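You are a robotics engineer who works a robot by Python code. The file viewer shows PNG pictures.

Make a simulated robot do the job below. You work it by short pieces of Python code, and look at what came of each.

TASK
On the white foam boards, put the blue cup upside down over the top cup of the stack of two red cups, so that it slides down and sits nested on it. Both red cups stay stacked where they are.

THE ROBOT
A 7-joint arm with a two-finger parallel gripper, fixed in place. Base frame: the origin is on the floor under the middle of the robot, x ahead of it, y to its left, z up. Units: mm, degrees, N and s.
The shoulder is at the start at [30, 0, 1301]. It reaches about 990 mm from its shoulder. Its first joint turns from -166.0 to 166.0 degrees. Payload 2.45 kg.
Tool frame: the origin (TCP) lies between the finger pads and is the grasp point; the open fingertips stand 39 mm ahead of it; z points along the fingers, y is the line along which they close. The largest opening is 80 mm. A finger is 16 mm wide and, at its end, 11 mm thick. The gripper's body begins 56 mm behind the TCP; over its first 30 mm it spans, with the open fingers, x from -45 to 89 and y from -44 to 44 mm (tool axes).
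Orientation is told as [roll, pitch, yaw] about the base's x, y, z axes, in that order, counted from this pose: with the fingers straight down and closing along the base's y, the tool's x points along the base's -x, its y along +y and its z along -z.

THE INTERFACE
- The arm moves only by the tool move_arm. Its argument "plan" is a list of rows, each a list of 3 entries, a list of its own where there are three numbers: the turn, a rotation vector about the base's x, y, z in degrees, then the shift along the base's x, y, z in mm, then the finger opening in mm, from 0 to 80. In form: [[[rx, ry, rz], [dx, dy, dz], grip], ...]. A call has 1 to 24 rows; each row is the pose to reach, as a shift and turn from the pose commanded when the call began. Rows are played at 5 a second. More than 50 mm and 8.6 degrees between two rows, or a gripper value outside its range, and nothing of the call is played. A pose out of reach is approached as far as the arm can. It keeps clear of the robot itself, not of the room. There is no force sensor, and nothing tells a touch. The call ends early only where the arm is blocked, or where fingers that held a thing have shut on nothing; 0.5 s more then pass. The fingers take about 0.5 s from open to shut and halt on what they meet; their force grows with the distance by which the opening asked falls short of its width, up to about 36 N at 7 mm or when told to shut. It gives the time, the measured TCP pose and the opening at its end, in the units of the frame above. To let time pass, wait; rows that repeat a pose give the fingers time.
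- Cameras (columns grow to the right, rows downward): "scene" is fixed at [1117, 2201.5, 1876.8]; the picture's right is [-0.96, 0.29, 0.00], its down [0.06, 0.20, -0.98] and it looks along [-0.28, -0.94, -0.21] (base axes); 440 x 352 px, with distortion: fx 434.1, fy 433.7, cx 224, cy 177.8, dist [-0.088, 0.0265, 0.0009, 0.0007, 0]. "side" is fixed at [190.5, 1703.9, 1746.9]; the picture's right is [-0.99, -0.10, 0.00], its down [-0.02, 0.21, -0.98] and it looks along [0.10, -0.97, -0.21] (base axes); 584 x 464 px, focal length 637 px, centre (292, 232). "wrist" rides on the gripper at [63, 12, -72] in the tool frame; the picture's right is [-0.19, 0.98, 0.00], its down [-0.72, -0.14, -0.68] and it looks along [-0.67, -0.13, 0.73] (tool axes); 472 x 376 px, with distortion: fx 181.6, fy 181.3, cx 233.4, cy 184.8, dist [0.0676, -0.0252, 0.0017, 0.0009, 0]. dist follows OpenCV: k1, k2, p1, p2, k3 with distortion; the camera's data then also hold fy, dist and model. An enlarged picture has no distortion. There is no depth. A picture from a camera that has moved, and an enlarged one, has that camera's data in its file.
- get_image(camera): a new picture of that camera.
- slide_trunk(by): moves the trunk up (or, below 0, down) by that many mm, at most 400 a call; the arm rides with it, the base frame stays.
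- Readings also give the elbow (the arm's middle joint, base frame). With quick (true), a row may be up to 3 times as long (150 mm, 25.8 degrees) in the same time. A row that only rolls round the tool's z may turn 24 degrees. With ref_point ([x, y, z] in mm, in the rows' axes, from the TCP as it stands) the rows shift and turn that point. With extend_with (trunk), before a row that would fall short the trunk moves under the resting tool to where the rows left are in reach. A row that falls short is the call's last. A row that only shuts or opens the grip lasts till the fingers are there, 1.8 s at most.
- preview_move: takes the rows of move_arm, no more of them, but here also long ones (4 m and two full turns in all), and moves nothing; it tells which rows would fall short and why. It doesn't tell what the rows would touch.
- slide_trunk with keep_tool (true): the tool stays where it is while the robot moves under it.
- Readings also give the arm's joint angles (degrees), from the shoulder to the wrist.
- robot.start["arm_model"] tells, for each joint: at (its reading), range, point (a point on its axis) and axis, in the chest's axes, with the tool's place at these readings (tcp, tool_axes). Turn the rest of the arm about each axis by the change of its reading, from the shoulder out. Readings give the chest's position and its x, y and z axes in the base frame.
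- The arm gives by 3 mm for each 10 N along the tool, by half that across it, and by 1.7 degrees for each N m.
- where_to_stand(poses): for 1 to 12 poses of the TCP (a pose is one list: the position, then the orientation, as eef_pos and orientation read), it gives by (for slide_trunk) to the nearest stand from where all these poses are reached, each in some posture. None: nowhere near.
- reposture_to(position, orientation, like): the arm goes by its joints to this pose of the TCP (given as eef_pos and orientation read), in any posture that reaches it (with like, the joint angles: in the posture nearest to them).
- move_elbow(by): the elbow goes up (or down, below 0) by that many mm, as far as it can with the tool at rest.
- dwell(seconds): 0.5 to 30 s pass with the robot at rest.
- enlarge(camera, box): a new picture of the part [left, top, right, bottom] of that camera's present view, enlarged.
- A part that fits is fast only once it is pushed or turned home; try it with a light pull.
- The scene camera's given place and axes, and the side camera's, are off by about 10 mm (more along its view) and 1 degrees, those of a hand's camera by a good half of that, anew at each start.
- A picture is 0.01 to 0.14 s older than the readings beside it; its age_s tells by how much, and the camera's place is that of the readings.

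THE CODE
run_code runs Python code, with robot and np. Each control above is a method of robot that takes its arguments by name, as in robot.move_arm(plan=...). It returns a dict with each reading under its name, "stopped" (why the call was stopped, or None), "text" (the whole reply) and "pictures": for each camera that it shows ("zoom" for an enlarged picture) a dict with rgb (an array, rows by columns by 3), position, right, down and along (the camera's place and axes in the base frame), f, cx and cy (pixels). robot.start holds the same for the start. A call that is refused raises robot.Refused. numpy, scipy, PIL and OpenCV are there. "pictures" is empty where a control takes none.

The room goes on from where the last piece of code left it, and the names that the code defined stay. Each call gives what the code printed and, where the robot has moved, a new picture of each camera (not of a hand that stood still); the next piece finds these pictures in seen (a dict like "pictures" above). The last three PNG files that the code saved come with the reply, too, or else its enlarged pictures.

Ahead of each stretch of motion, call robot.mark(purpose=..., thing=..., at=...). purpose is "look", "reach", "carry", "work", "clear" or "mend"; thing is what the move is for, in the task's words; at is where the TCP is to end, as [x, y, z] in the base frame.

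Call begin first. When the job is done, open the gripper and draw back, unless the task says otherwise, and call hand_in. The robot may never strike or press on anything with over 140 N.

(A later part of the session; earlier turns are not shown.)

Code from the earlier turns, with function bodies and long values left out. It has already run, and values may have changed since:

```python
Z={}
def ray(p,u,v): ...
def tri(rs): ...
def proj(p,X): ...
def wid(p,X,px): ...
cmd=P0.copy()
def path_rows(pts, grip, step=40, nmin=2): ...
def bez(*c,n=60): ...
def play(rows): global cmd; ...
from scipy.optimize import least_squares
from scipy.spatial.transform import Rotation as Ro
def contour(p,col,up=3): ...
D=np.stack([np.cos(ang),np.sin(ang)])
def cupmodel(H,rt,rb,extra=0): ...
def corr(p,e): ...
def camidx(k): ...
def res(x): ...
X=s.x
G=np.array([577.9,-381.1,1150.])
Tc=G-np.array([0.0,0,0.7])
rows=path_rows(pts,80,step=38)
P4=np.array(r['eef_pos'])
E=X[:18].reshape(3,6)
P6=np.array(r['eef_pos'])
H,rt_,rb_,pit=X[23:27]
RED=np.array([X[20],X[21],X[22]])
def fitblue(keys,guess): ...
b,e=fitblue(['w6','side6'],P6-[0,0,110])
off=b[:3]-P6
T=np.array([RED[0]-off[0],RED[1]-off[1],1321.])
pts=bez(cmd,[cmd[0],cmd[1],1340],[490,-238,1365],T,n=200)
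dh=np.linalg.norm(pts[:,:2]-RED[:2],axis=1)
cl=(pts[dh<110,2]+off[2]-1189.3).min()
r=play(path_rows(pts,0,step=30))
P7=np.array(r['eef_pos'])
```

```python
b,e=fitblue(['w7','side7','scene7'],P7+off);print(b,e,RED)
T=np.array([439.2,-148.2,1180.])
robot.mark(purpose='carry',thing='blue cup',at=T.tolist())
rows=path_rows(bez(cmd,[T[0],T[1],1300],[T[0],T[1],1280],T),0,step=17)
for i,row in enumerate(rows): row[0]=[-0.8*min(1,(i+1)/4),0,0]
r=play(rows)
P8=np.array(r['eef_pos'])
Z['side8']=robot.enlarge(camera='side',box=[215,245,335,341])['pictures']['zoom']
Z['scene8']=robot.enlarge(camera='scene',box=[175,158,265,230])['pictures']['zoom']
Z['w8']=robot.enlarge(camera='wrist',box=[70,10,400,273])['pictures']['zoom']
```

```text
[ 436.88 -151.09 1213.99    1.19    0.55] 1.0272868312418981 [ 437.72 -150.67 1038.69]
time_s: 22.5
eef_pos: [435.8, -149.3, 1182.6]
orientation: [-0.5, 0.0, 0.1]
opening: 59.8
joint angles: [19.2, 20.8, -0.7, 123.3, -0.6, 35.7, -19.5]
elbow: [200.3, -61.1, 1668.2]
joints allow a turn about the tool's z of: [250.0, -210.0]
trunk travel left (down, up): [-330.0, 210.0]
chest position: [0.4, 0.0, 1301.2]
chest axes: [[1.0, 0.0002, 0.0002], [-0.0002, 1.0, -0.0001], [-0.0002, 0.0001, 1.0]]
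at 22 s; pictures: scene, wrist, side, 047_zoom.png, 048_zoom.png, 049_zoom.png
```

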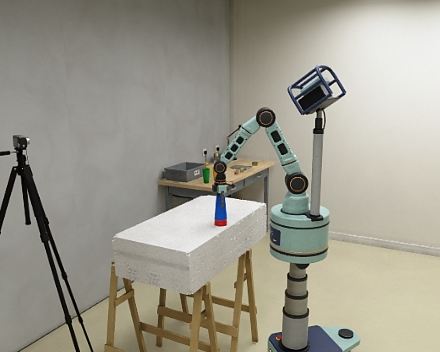

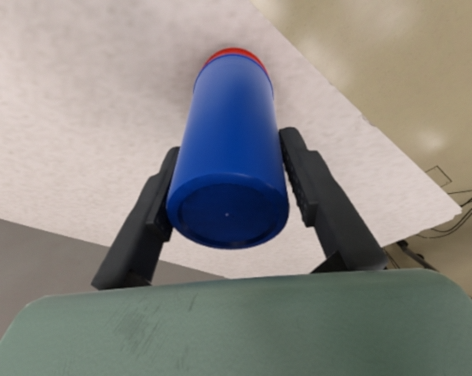

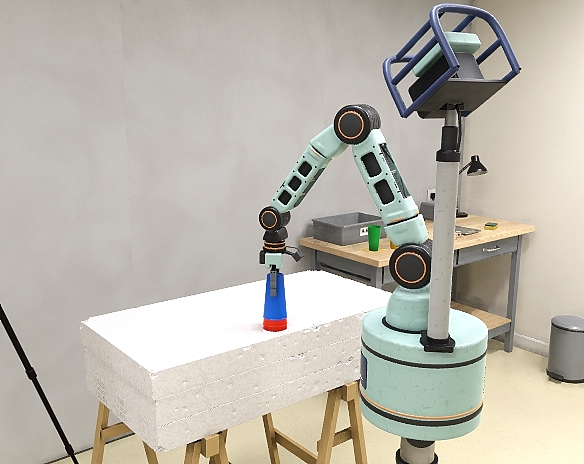

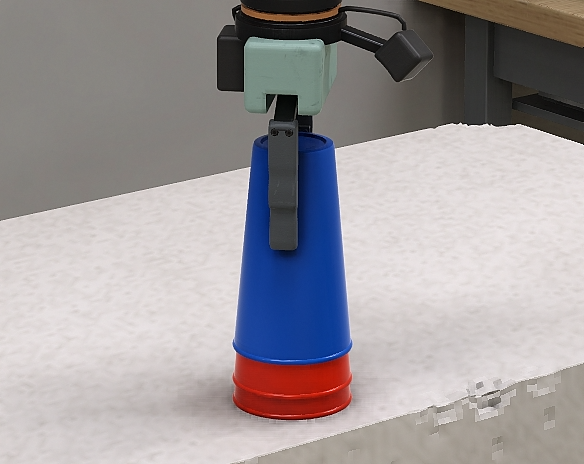

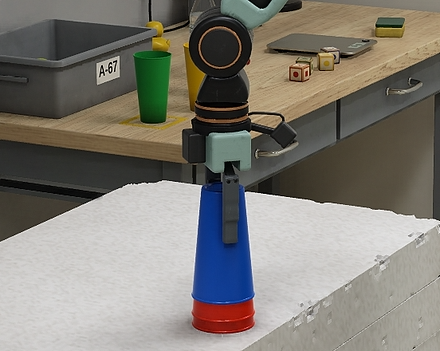

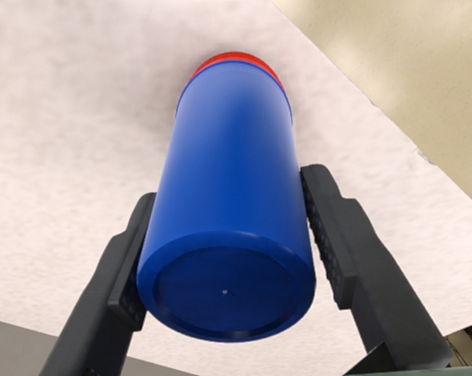

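```python
robot.mark(purpose='clear',thing='blue cup',at=P8.tolist())
r=play([[[0,0,0],[0,0,0],80]])
Z['side9']=robot.enlarge(camera='side',box=[215,245,335,341])['pictures']['zoom']
Z['side9r']=robot.enlarge(camera='side',box=[235,273,315,337])['pictures']['zoom']
Z['w9']=robot.enlarge(camera='wrist',box=[70,10,400,273])['pictures']['zoom']
```

```text
time_s: 23.2
eef_pos: [437.8, -148.3, 1179.2]
orientation: [-0.5, 0.0, 0.1]
opening: 79.8
joint angles: [19.2, 21.2, -0.7, 123.3, -0.6, 35.3, -19.5]
elbow: [204.1, -60.3, 1665.7]
joints allow a turn about the tool's z of: [250.0, -210.0]
trunk travel left (down, up): [-330.0, 210.0]
chest position: [0.8, -0.1, 1301.1]
chest axes: [[1.0, 0.0002, 0.0], [-0.0002, 1.0, -0.0001], [0.0, 0.0001, 1.0]]
at 23 s; pictures: scene, wrist, side, 052_zoom.png, 053_zoom.png, 054_zoom.png
```

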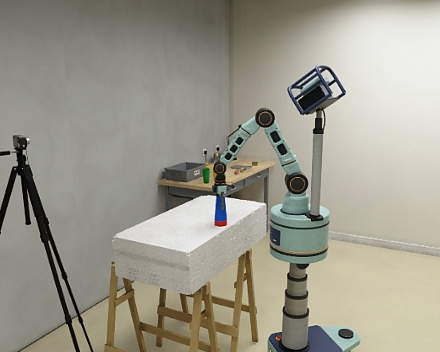

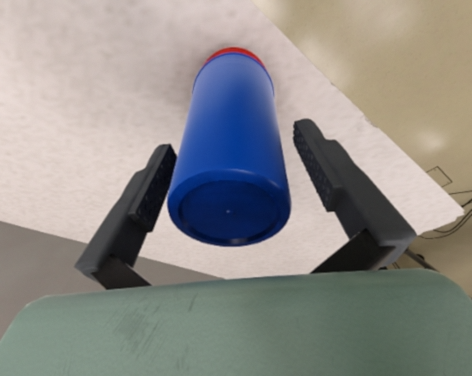

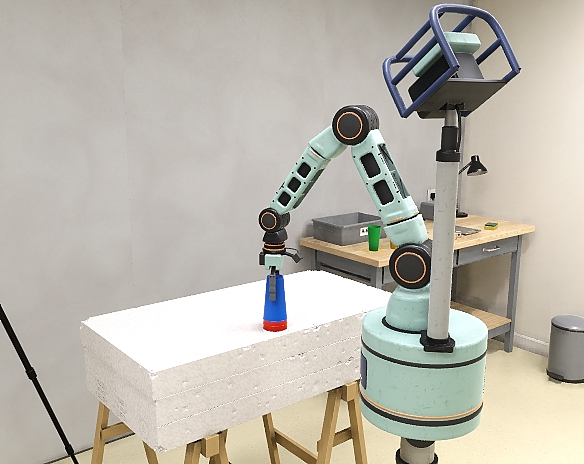

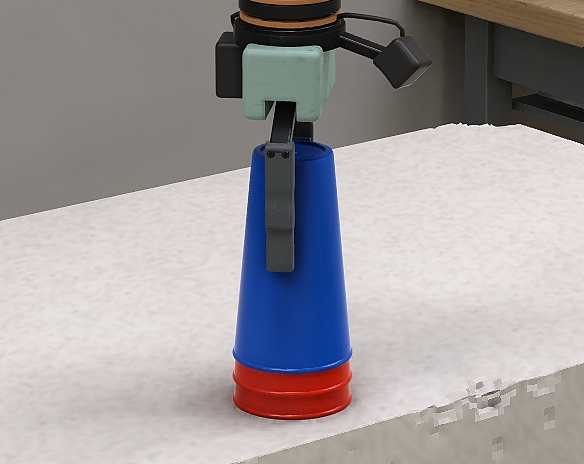

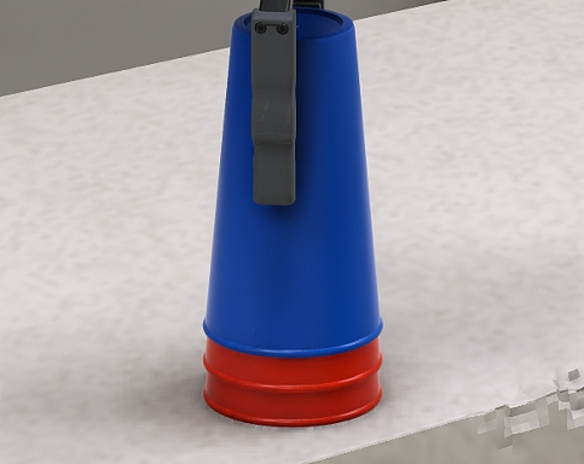

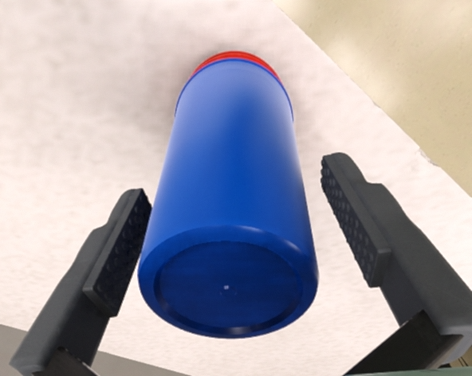

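```python
T=cmd+[0,0,160.]
robot.mark(purpose='clear',thing='blue cup',at=T.tolist())
r=play(path_rows([cmd,T],80,step=34))
Z['sideA']=robot.enlarge(camera='side',box=[232,268,320,338])['pictures']['zoom']
Z['sceneA']=robot.enlarge(camera='scene',box=[185,175,260,235])['pictures']['zoom']
Z['wA']=robot.enlarge(camera='wrist',box=[160,20,310,140])['pictures']['zoom']
print(fitblue(['wA','sideA','sceneA'],RED+[0,0,31]),RED,pit)
```

```text
time_s: 25.2
eef_pos: [438.0, -149.7, 1341.1]
orientation: [-0.5, 0.0, 0.1]
opening: 79.8
joint angles: [19.0, 7.2, -0.9, 112.9, -0.5, 59.6, -19.8]
elbow: [112.9, -29.9, 1697.8]
joints allow a turn about the tool's z of: [190.0, -150.0]
trunk travel left (down, up): [-330.0, 210.0]
chest position: [1.2, -0.2, 1301.1]
chest axes: [[1.0, -0.0001, -0.0003], [0.0001, 1.0, 0.0], [0.0003, 0.0, 1.0]]
(array([ 434.71, -149.66, 1068.66,    0.14,    0.09]), np.float64(1.6130116327991355)) [ 437.72 -150.67 1038.69] 15.26966489789106
at 25 s; pictures: scene, wrist, side, 057_zoom.png, 058_zoom.png, 059_zoom.png
```

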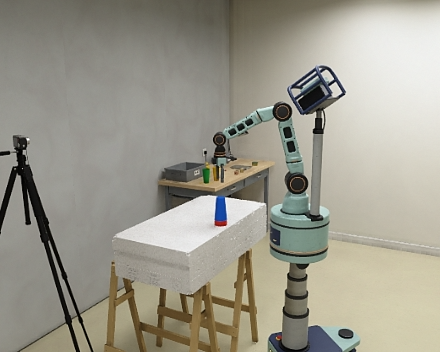

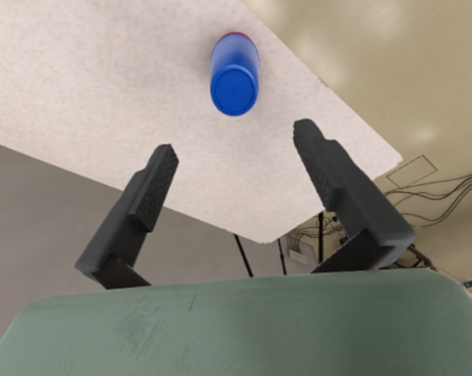

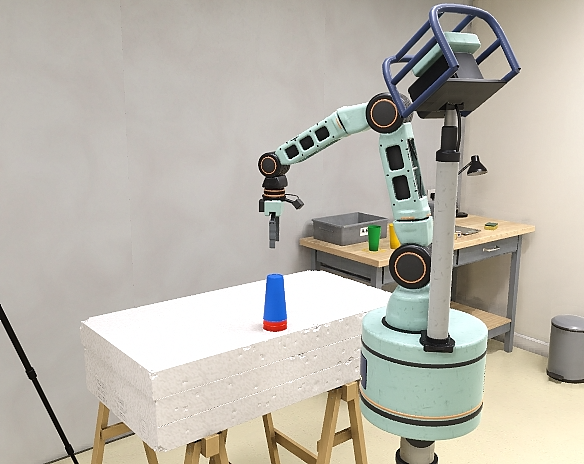

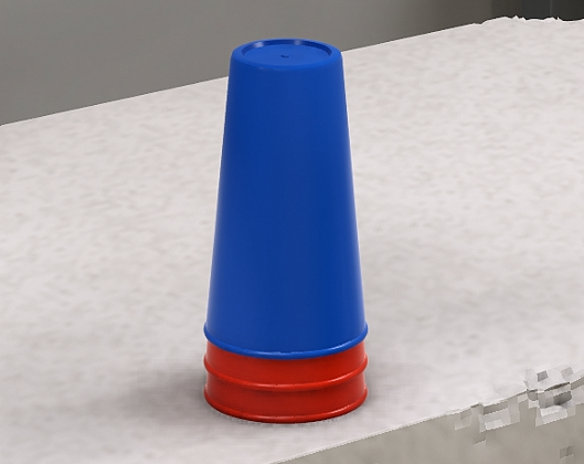

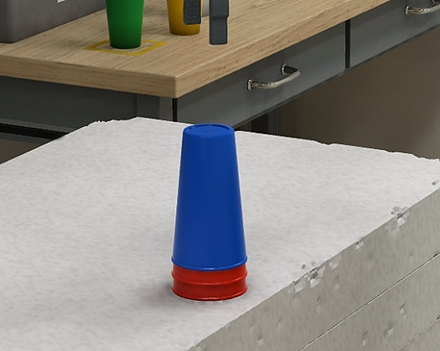

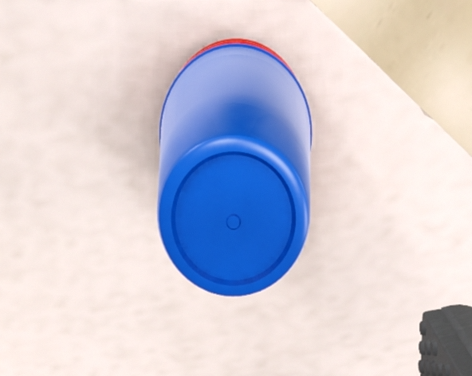

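Request:
hand_in()

```text
Handed in.
```

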